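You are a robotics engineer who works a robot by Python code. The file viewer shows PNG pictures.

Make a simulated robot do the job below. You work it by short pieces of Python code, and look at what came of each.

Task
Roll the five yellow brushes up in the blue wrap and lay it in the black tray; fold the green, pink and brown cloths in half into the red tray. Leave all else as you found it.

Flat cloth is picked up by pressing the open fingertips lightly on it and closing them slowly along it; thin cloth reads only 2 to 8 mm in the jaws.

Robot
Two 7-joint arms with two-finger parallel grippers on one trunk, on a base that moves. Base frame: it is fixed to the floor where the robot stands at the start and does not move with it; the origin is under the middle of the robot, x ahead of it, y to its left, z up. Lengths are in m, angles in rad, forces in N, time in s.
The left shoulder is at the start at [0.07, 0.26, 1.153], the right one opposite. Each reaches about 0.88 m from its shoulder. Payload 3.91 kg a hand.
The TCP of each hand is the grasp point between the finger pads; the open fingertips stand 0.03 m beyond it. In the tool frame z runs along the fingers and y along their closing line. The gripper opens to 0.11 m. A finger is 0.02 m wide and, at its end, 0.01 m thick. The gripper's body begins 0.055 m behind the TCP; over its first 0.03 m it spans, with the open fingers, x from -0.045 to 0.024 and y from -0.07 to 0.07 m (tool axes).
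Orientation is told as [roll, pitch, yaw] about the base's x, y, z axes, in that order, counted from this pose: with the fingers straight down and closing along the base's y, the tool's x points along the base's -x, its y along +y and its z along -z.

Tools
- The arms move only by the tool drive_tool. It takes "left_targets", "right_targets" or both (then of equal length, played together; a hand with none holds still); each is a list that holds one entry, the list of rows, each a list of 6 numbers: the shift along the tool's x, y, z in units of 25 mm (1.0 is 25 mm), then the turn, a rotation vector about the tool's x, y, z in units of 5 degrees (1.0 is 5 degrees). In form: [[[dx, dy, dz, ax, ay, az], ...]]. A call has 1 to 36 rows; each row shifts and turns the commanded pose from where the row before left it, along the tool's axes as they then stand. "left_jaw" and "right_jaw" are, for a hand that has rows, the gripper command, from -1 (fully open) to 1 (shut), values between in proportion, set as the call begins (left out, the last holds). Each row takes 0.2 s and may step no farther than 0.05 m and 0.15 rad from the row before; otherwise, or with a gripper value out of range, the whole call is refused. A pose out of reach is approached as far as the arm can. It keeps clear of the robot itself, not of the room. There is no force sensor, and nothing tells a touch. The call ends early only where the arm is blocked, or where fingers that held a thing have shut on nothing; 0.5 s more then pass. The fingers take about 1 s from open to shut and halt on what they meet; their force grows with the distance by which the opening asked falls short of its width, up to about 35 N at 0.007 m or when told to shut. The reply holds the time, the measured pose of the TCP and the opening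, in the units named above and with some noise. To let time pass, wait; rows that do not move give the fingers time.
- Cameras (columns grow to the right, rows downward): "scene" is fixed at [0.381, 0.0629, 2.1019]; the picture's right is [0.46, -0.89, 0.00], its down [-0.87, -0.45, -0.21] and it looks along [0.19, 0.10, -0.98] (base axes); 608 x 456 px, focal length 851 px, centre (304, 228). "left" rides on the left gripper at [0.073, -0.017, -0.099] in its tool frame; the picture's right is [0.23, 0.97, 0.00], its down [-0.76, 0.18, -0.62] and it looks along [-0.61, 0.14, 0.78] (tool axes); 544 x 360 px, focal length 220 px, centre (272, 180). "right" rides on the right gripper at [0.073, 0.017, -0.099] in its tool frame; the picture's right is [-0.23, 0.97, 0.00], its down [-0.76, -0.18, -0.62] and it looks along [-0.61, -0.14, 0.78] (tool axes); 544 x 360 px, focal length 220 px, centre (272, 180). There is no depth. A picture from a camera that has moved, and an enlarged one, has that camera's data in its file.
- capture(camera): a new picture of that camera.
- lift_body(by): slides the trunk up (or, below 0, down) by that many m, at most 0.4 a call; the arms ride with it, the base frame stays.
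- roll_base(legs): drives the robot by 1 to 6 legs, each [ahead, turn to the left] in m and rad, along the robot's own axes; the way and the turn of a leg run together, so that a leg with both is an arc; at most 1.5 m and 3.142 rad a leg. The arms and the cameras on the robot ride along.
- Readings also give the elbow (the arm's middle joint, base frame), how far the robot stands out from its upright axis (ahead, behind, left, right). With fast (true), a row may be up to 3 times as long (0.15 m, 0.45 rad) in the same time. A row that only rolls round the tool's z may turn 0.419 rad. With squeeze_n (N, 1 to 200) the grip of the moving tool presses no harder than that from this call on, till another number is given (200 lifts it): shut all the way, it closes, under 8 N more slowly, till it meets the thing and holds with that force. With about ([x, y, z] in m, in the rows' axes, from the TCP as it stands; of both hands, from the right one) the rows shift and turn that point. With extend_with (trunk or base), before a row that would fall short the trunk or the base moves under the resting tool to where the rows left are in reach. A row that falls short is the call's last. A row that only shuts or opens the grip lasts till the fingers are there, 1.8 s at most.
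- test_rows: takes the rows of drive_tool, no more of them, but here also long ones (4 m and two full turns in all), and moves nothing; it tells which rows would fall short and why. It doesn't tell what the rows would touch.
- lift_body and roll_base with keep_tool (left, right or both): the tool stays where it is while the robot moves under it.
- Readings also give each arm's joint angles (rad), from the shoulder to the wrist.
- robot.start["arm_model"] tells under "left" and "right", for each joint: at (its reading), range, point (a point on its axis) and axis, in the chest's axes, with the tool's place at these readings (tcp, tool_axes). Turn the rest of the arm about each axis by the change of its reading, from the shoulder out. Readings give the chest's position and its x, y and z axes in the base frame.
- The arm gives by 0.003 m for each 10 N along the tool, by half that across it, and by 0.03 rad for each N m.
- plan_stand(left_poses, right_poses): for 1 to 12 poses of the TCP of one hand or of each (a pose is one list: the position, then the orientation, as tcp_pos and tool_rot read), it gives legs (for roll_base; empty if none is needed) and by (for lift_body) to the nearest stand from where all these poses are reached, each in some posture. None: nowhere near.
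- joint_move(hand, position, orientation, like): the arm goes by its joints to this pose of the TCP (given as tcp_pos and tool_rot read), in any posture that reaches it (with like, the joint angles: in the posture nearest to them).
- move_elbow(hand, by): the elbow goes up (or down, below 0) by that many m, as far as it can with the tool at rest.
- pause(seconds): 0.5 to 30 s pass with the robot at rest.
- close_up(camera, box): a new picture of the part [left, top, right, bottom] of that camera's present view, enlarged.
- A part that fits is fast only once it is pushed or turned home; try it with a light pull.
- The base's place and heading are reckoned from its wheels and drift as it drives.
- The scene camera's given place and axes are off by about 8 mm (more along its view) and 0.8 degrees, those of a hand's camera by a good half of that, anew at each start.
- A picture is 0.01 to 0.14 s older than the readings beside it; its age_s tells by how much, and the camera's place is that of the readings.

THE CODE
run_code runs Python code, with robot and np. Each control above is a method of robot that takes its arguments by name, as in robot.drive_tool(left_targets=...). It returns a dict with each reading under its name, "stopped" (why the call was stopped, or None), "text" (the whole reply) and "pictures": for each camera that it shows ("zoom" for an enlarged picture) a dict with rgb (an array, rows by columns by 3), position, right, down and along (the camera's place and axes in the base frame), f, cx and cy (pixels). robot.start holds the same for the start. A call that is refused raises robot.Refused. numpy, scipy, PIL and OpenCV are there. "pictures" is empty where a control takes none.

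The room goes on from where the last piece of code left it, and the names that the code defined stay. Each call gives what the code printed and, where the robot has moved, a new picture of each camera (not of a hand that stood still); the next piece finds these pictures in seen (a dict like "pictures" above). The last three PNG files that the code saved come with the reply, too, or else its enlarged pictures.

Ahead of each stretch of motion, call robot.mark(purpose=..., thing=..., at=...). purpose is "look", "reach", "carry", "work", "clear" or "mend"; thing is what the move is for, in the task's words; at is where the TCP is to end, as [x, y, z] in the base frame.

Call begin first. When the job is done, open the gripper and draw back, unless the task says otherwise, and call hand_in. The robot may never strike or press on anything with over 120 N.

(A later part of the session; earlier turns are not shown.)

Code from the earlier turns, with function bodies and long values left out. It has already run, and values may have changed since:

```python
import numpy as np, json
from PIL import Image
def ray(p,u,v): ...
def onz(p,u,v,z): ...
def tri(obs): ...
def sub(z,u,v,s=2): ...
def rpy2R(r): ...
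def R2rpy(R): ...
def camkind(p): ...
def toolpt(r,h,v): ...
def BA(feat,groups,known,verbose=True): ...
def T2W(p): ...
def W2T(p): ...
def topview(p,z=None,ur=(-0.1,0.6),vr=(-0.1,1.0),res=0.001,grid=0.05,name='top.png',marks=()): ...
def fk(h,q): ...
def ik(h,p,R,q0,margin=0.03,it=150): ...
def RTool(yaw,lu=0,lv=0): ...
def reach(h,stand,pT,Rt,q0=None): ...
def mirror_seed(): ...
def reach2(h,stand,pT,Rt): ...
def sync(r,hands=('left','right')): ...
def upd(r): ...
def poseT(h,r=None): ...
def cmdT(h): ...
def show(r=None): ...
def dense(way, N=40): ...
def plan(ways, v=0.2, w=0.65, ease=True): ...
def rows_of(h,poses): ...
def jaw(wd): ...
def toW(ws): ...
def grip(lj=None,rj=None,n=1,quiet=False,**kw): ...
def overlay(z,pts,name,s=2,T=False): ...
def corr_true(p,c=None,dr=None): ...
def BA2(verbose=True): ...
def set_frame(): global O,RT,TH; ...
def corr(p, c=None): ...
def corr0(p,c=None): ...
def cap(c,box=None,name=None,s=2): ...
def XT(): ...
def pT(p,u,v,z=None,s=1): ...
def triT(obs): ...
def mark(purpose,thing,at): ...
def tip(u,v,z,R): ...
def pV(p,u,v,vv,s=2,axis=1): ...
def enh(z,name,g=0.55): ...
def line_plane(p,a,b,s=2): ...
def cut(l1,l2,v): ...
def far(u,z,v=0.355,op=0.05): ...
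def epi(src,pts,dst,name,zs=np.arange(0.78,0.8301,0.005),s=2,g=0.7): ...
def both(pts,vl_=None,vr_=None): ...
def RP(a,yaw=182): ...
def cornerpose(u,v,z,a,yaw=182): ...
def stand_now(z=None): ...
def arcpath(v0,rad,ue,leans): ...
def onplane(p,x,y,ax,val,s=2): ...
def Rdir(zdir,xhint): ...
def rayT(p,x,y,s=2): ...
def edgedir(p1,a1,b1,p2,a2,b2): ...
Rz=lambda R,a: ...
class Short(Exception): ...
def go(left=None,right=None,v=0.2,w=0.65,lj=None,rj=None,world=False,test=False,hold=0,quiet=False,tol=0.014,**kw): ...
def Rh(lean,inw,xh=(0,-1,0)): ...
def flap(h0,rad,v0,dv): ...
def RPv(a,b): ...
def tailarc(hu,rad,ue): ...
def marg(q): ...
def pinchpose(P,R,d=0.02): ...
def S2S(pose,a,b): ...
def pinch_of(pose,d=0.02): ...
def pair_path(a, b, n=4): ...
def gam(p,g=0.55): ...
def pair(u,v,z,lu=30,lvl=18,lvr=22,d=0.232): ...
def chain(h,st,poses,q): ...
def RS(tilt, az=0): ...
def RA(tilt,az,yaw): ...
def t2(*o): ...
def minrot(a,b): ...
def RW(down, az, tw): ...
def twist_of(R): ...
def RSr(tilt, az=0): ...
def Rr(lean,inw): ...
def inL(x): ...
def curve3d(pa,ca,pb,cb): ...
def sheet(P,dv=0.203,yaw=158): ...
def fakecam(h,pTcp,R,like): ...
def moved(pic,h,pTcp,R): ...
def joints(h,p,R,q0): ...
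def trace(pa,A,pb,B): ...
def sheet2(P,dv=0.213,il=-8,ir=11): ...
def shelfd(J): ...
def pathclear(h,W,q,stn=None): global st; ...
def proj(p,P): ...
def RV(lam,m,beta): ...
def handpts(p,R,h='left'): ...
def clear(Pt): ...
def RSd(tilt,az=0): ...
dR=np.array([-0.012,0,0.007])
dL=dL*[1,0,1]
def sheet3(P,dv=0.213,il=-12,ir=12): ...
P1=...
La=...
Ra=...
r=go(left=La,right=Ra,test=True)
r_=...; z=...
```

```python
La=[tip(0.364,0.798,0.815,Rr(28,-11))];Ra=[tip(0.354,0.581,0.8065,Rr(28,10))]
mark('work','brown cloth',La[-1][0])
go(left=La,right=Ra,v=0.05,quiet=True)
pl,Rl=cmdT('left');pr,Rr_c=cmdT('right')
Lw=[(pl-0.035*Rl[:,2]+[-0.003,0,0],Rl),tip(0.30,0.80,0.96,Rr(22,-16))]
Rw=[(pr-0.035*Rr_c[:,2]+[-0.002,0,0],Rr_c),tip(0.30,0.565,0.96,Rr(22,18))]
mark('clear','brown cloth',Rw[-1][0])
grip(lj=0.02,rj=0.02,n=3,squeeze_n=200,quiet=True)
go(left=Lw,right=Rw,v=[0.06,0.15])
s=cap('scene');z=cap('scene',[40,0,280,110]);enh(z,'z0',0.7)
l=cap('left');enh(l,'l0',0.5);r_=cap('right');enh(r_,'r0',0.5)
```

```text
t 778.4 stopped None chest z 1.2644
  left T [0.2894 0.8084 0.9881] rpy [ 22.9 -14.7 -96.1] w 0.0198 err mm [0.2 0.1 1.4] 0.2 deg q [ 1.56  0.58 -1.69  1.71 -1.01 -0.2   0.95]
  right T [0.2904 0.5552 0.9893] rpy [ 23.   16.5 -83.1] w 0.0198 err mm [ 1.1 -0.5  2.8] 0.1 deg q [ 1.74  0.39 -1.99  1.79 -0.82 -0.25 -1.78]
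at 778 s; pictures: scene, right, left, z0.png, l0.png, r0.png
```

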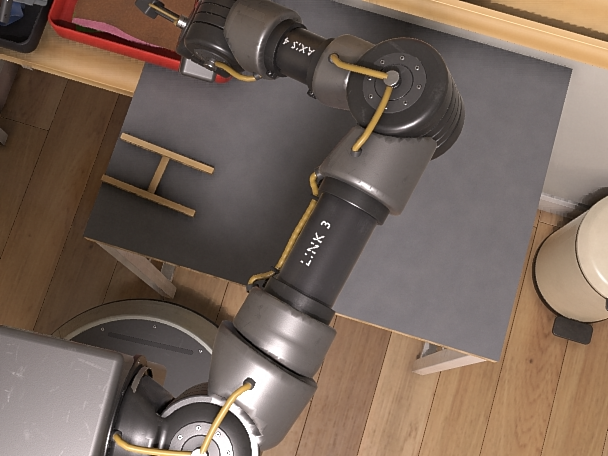

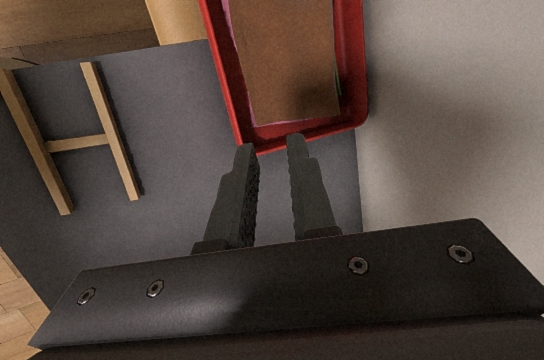

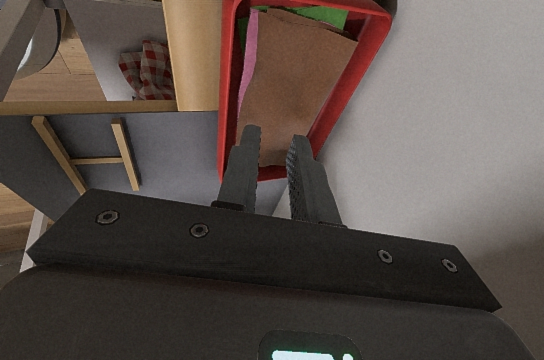

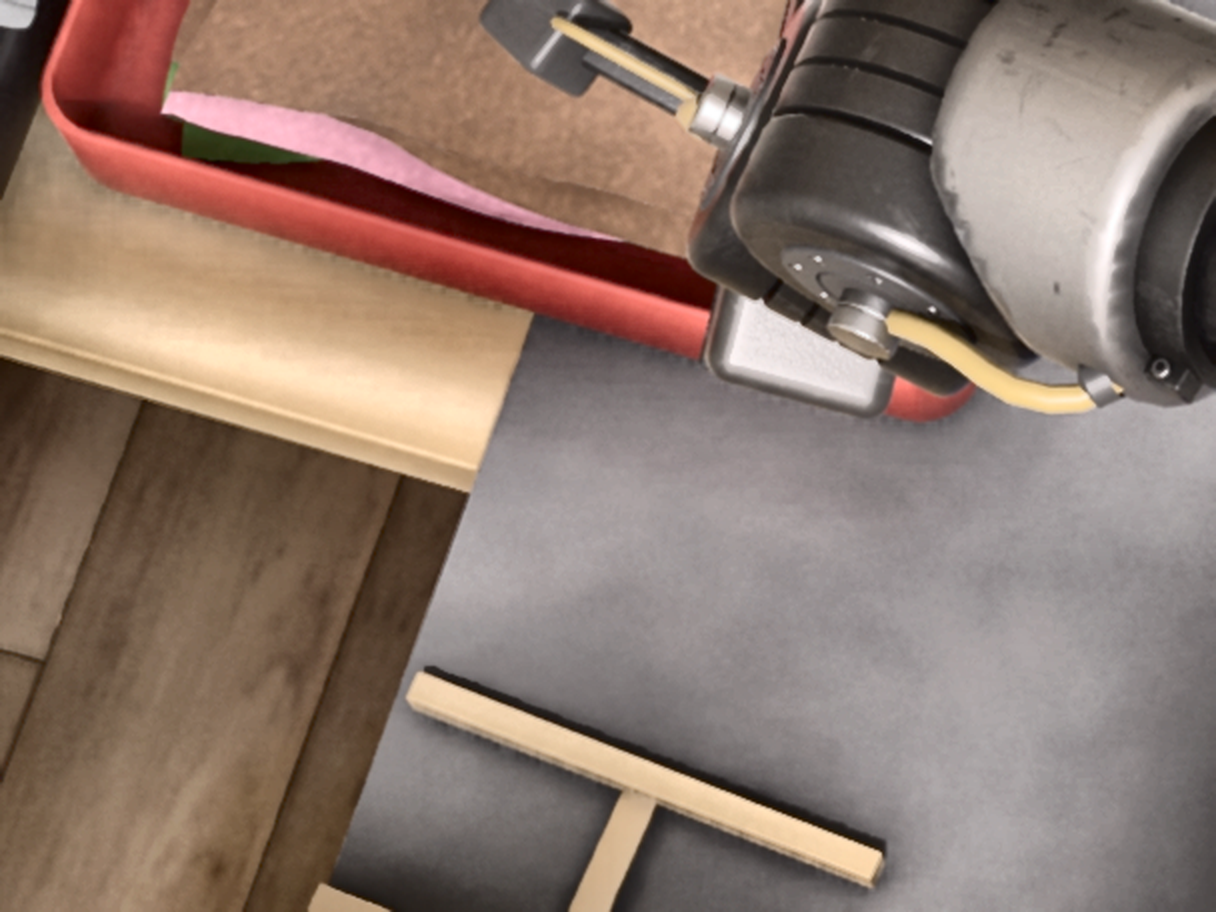

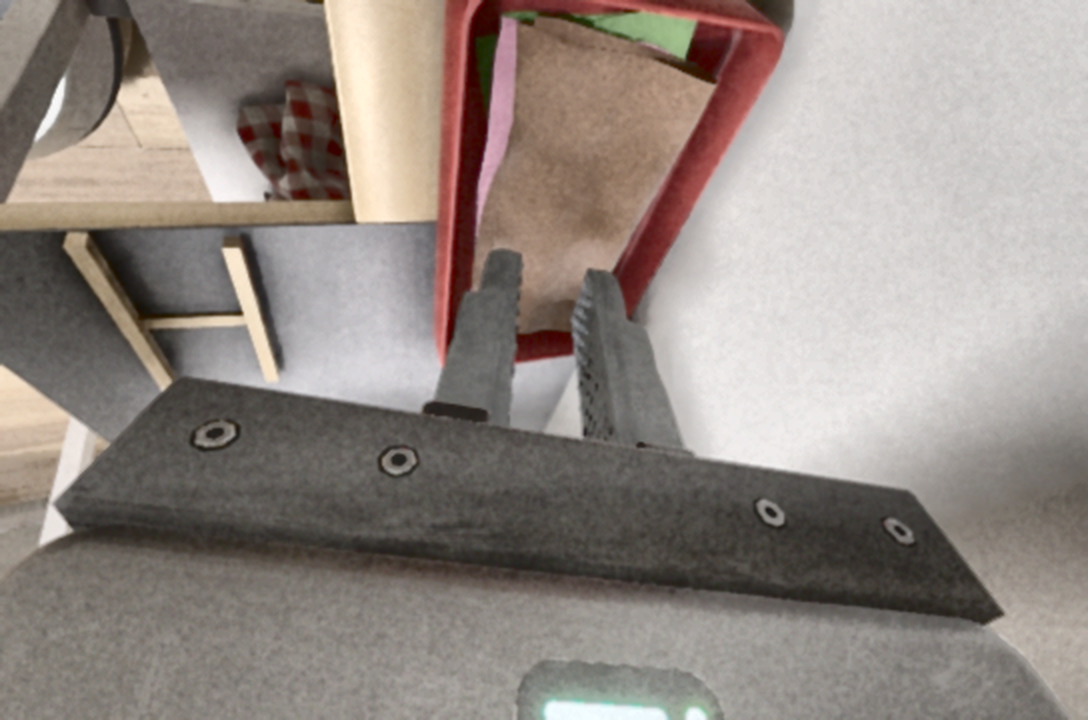

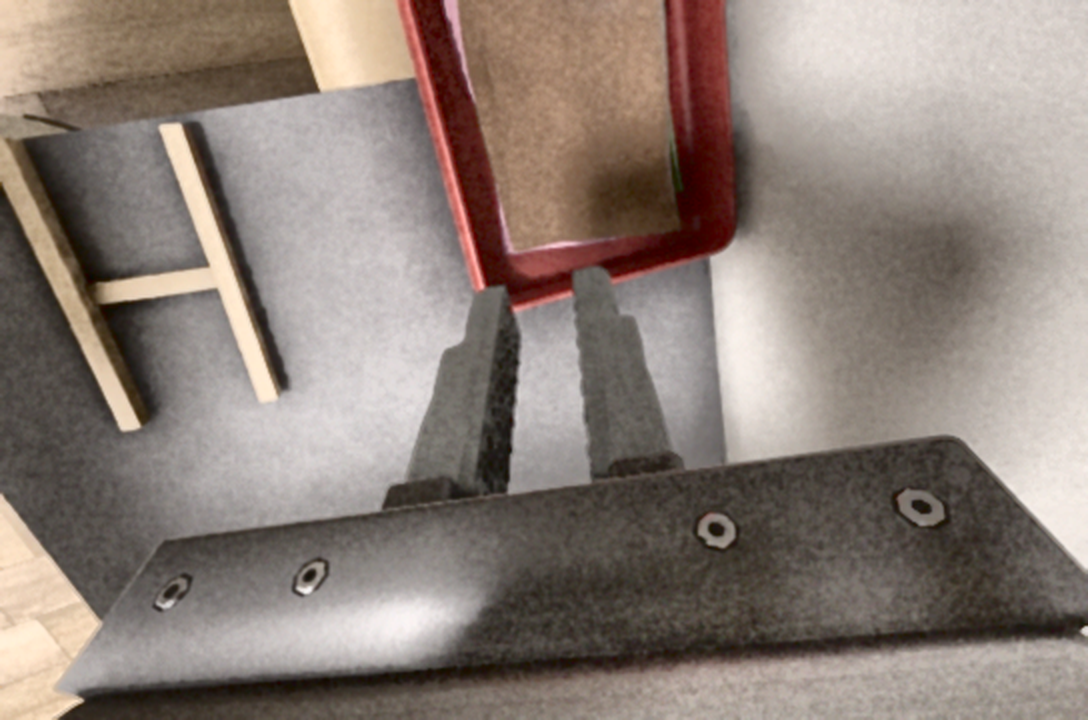

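```python
zl=cap('left',[215,0,400,125]);enh(zl,'z1',0.55)
zr=cap('right',[200,0,380,150]);enh(zr,'z2',0.5)
a=topview(gam(zl,0.6),z=0.80,ur=(0.29,0.51),vr=(0.52,0.87),res=0.0005,grid=0,name=None)
b=topview(gam(zr,0.55),z=0.80,ur=(0.29,0.51),vr=(0.52,0.87),res=0.0005,grid=0,name=None)
Image.fromarray(np.vstack([a,b])).save('top.png')
```

```text
at 778 s; pictures: z1.png, z2.png, top.png
```

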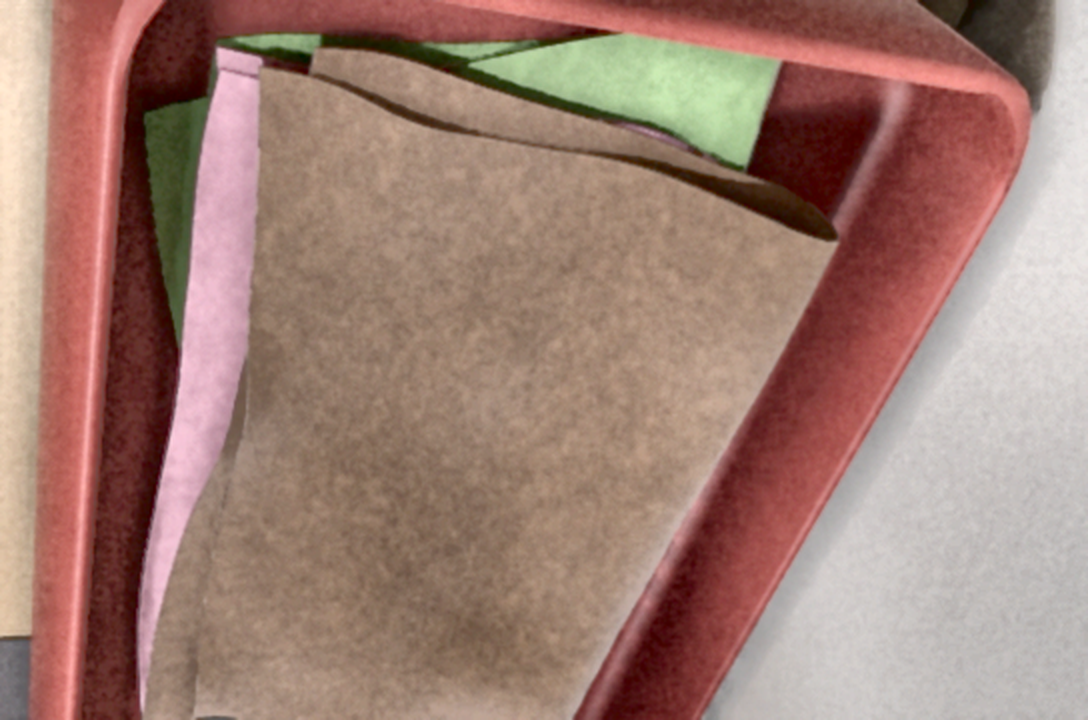

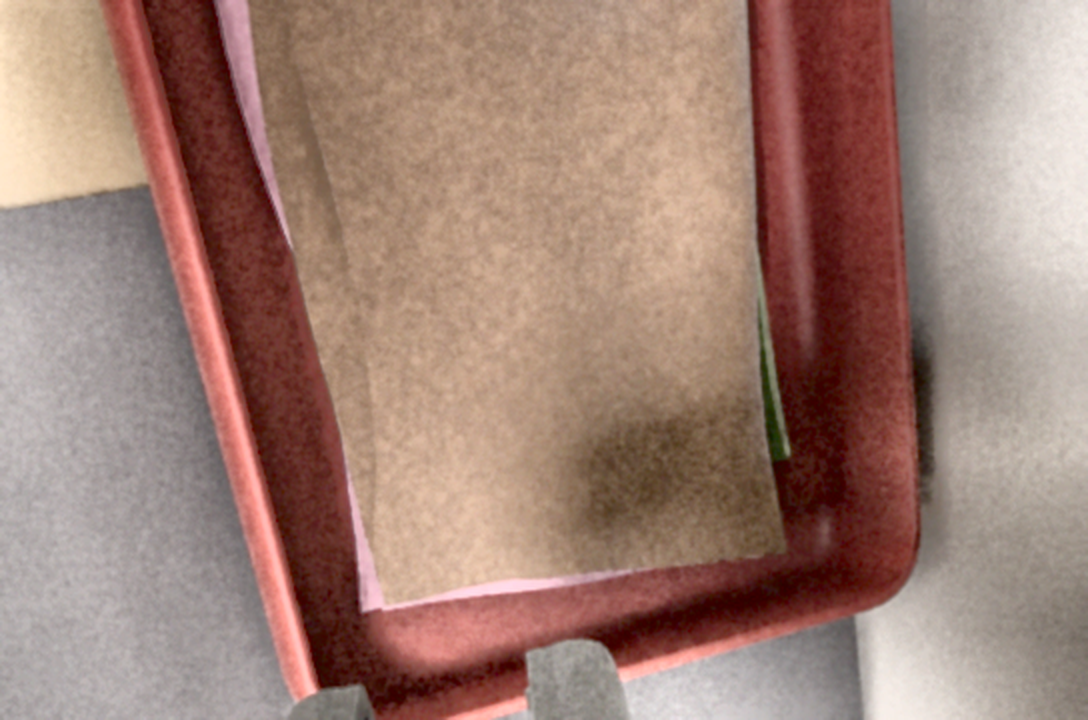

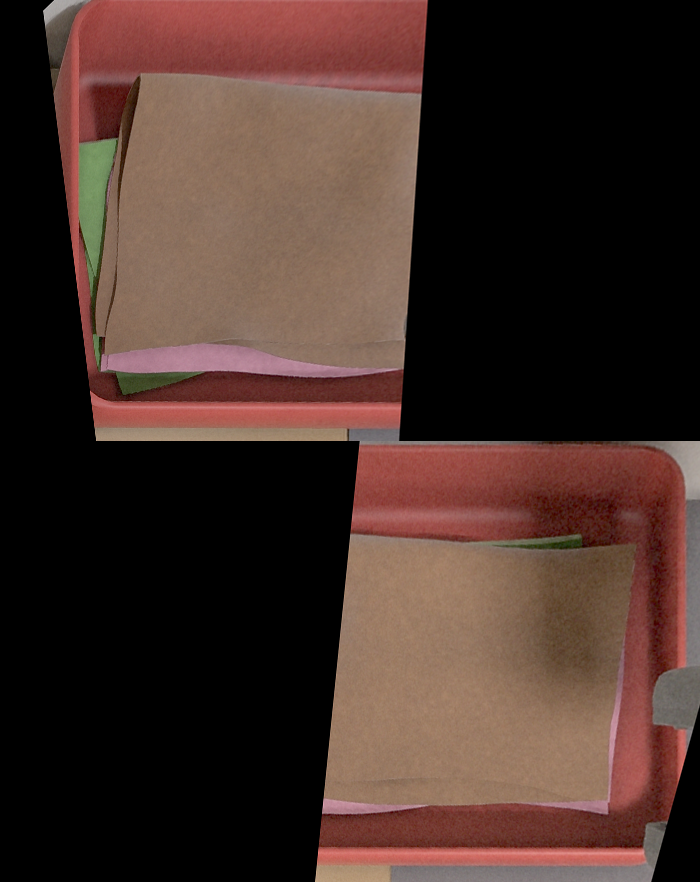

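```python
Lw=[tip(0.21,0.825,1.02,Rr(18,-18)),tip(0.11,0.85,1.07,Rr(14,-20))]
Rw=[tip(0.22,0.52,1.02,Rr(16,42)),tip(0.13,0.46,1.07,RSr(18,6))]
r=go(left=Lw,right=Rw,test=True)
if 'every row' in r['text']:
    mark('clear','cloths and wrap',Rw[-1][0])
    go(left=Lw,right=Rw,v=0.18,lj=0.11,rj=0.11)
    robot.pause(seconds=1.0)
    s=cap('scene');z=cap('scene',[0,0,280,130]);enh(z,'z0',0.7)
    r_=cap('right');enh(r_,'r0',0.55)
    x,y=proj(r_,np.array([0.32,1.02,0.81]));print(x/2,y/2)
    zr=cap('right',[int(x/2-45),max(0,int(y/2-32)),int(x/2+45),max(0,int(y/2-32))+64]);enh(zr,'z2',0.5)
```

```text
9 rows: every row is in reach
t 780.7 stopped None chest z 1.2645
  left T [0.1032 0.8602 1.0993] rpy [ 14.7 -19.4 -94.9] w 0.11 err mm [ 0.1 -0.1  1.9] 0.2 deg q [ 1.82  0.94 -1.56  2.4  -1.22  0.08  1.4 ]
  right T [0.128  0.4304 1.0819] rpy [  0.4  72.3 -95.7] w 0.11 err mm [ 1.  -1.2  2.6] 0.3 deg q [ 1.5   1.28 -1.89  2.24 -0.14  0.34 -1.98]
321.05186155552246 53.505697300912885
at 782 s; pictures: scene, right, left, z0.png, r0.png, z2.png
```

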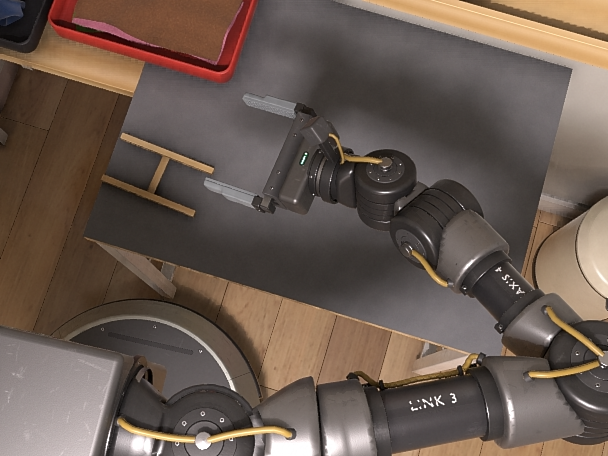

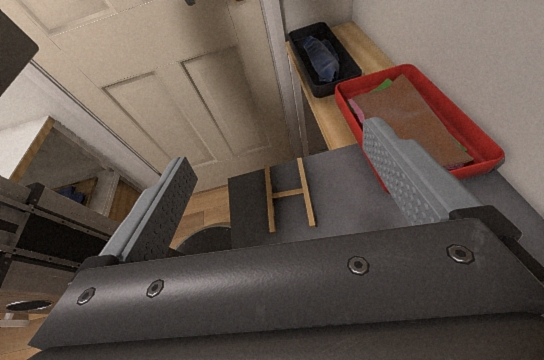

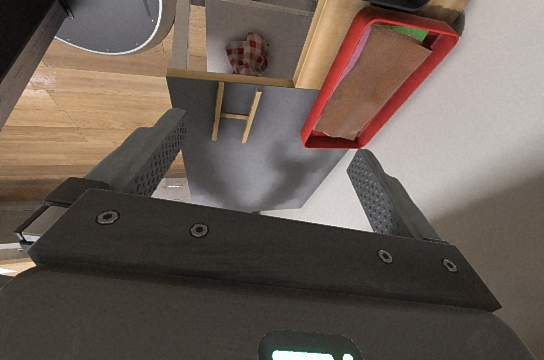

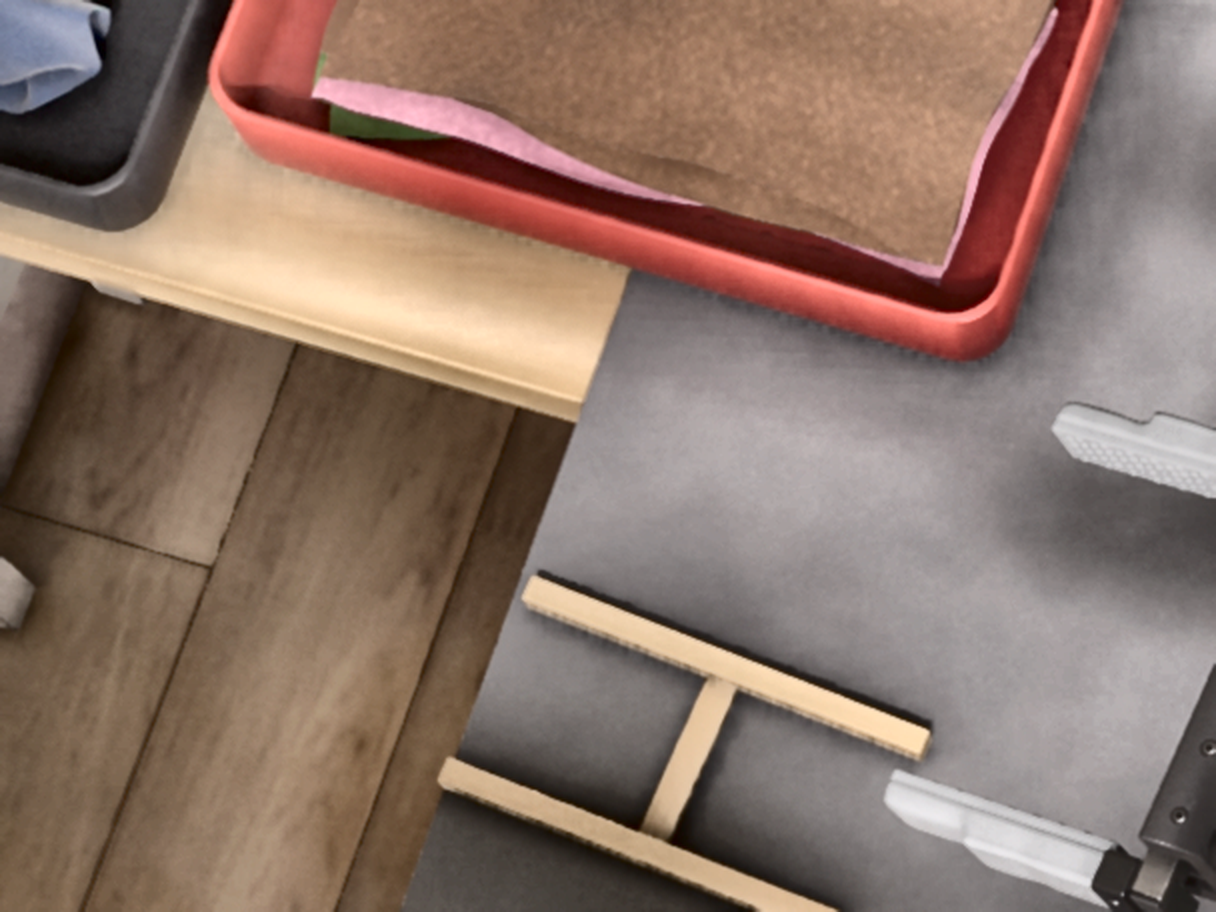

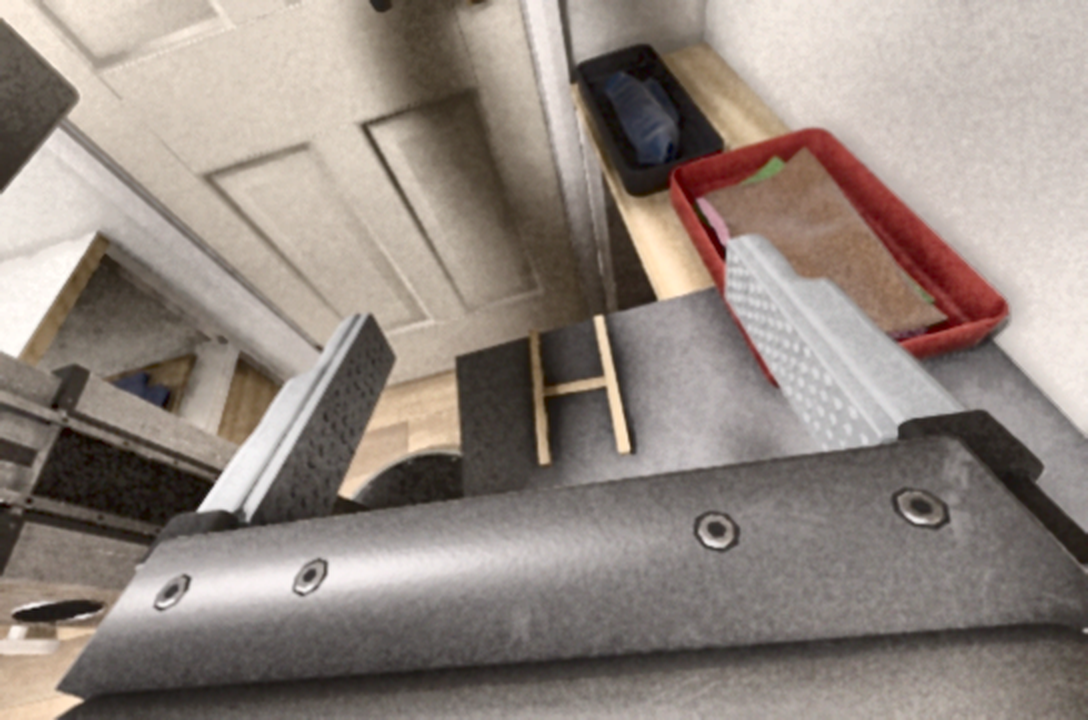

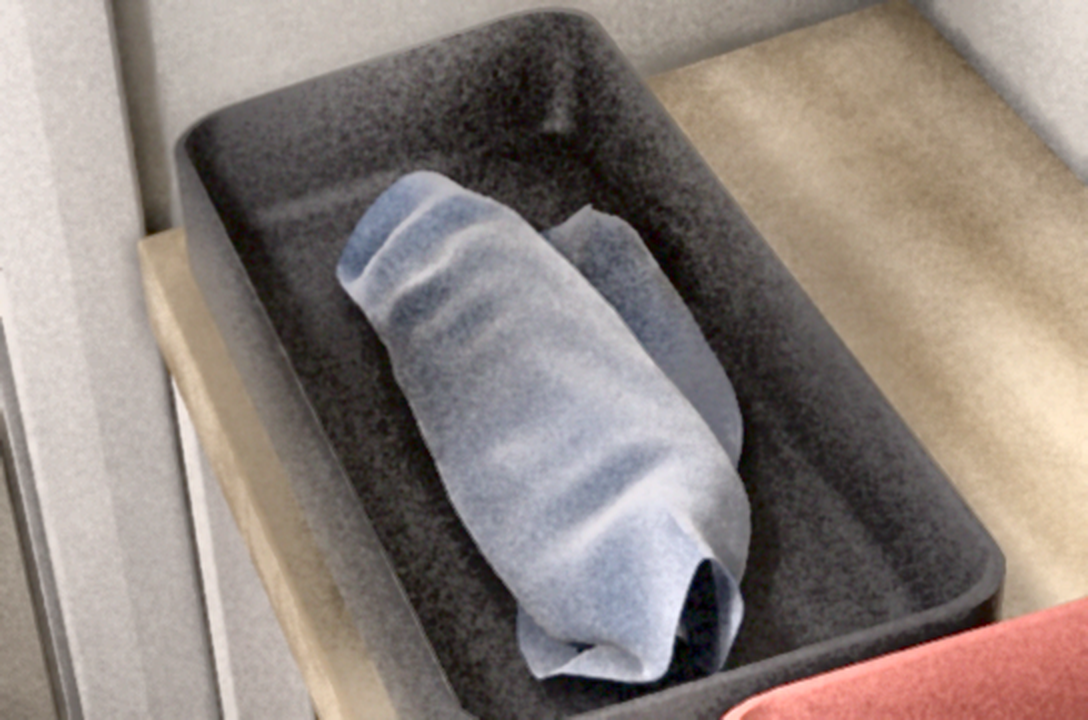

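Request:
hand_in()

```text
Handed in.
```

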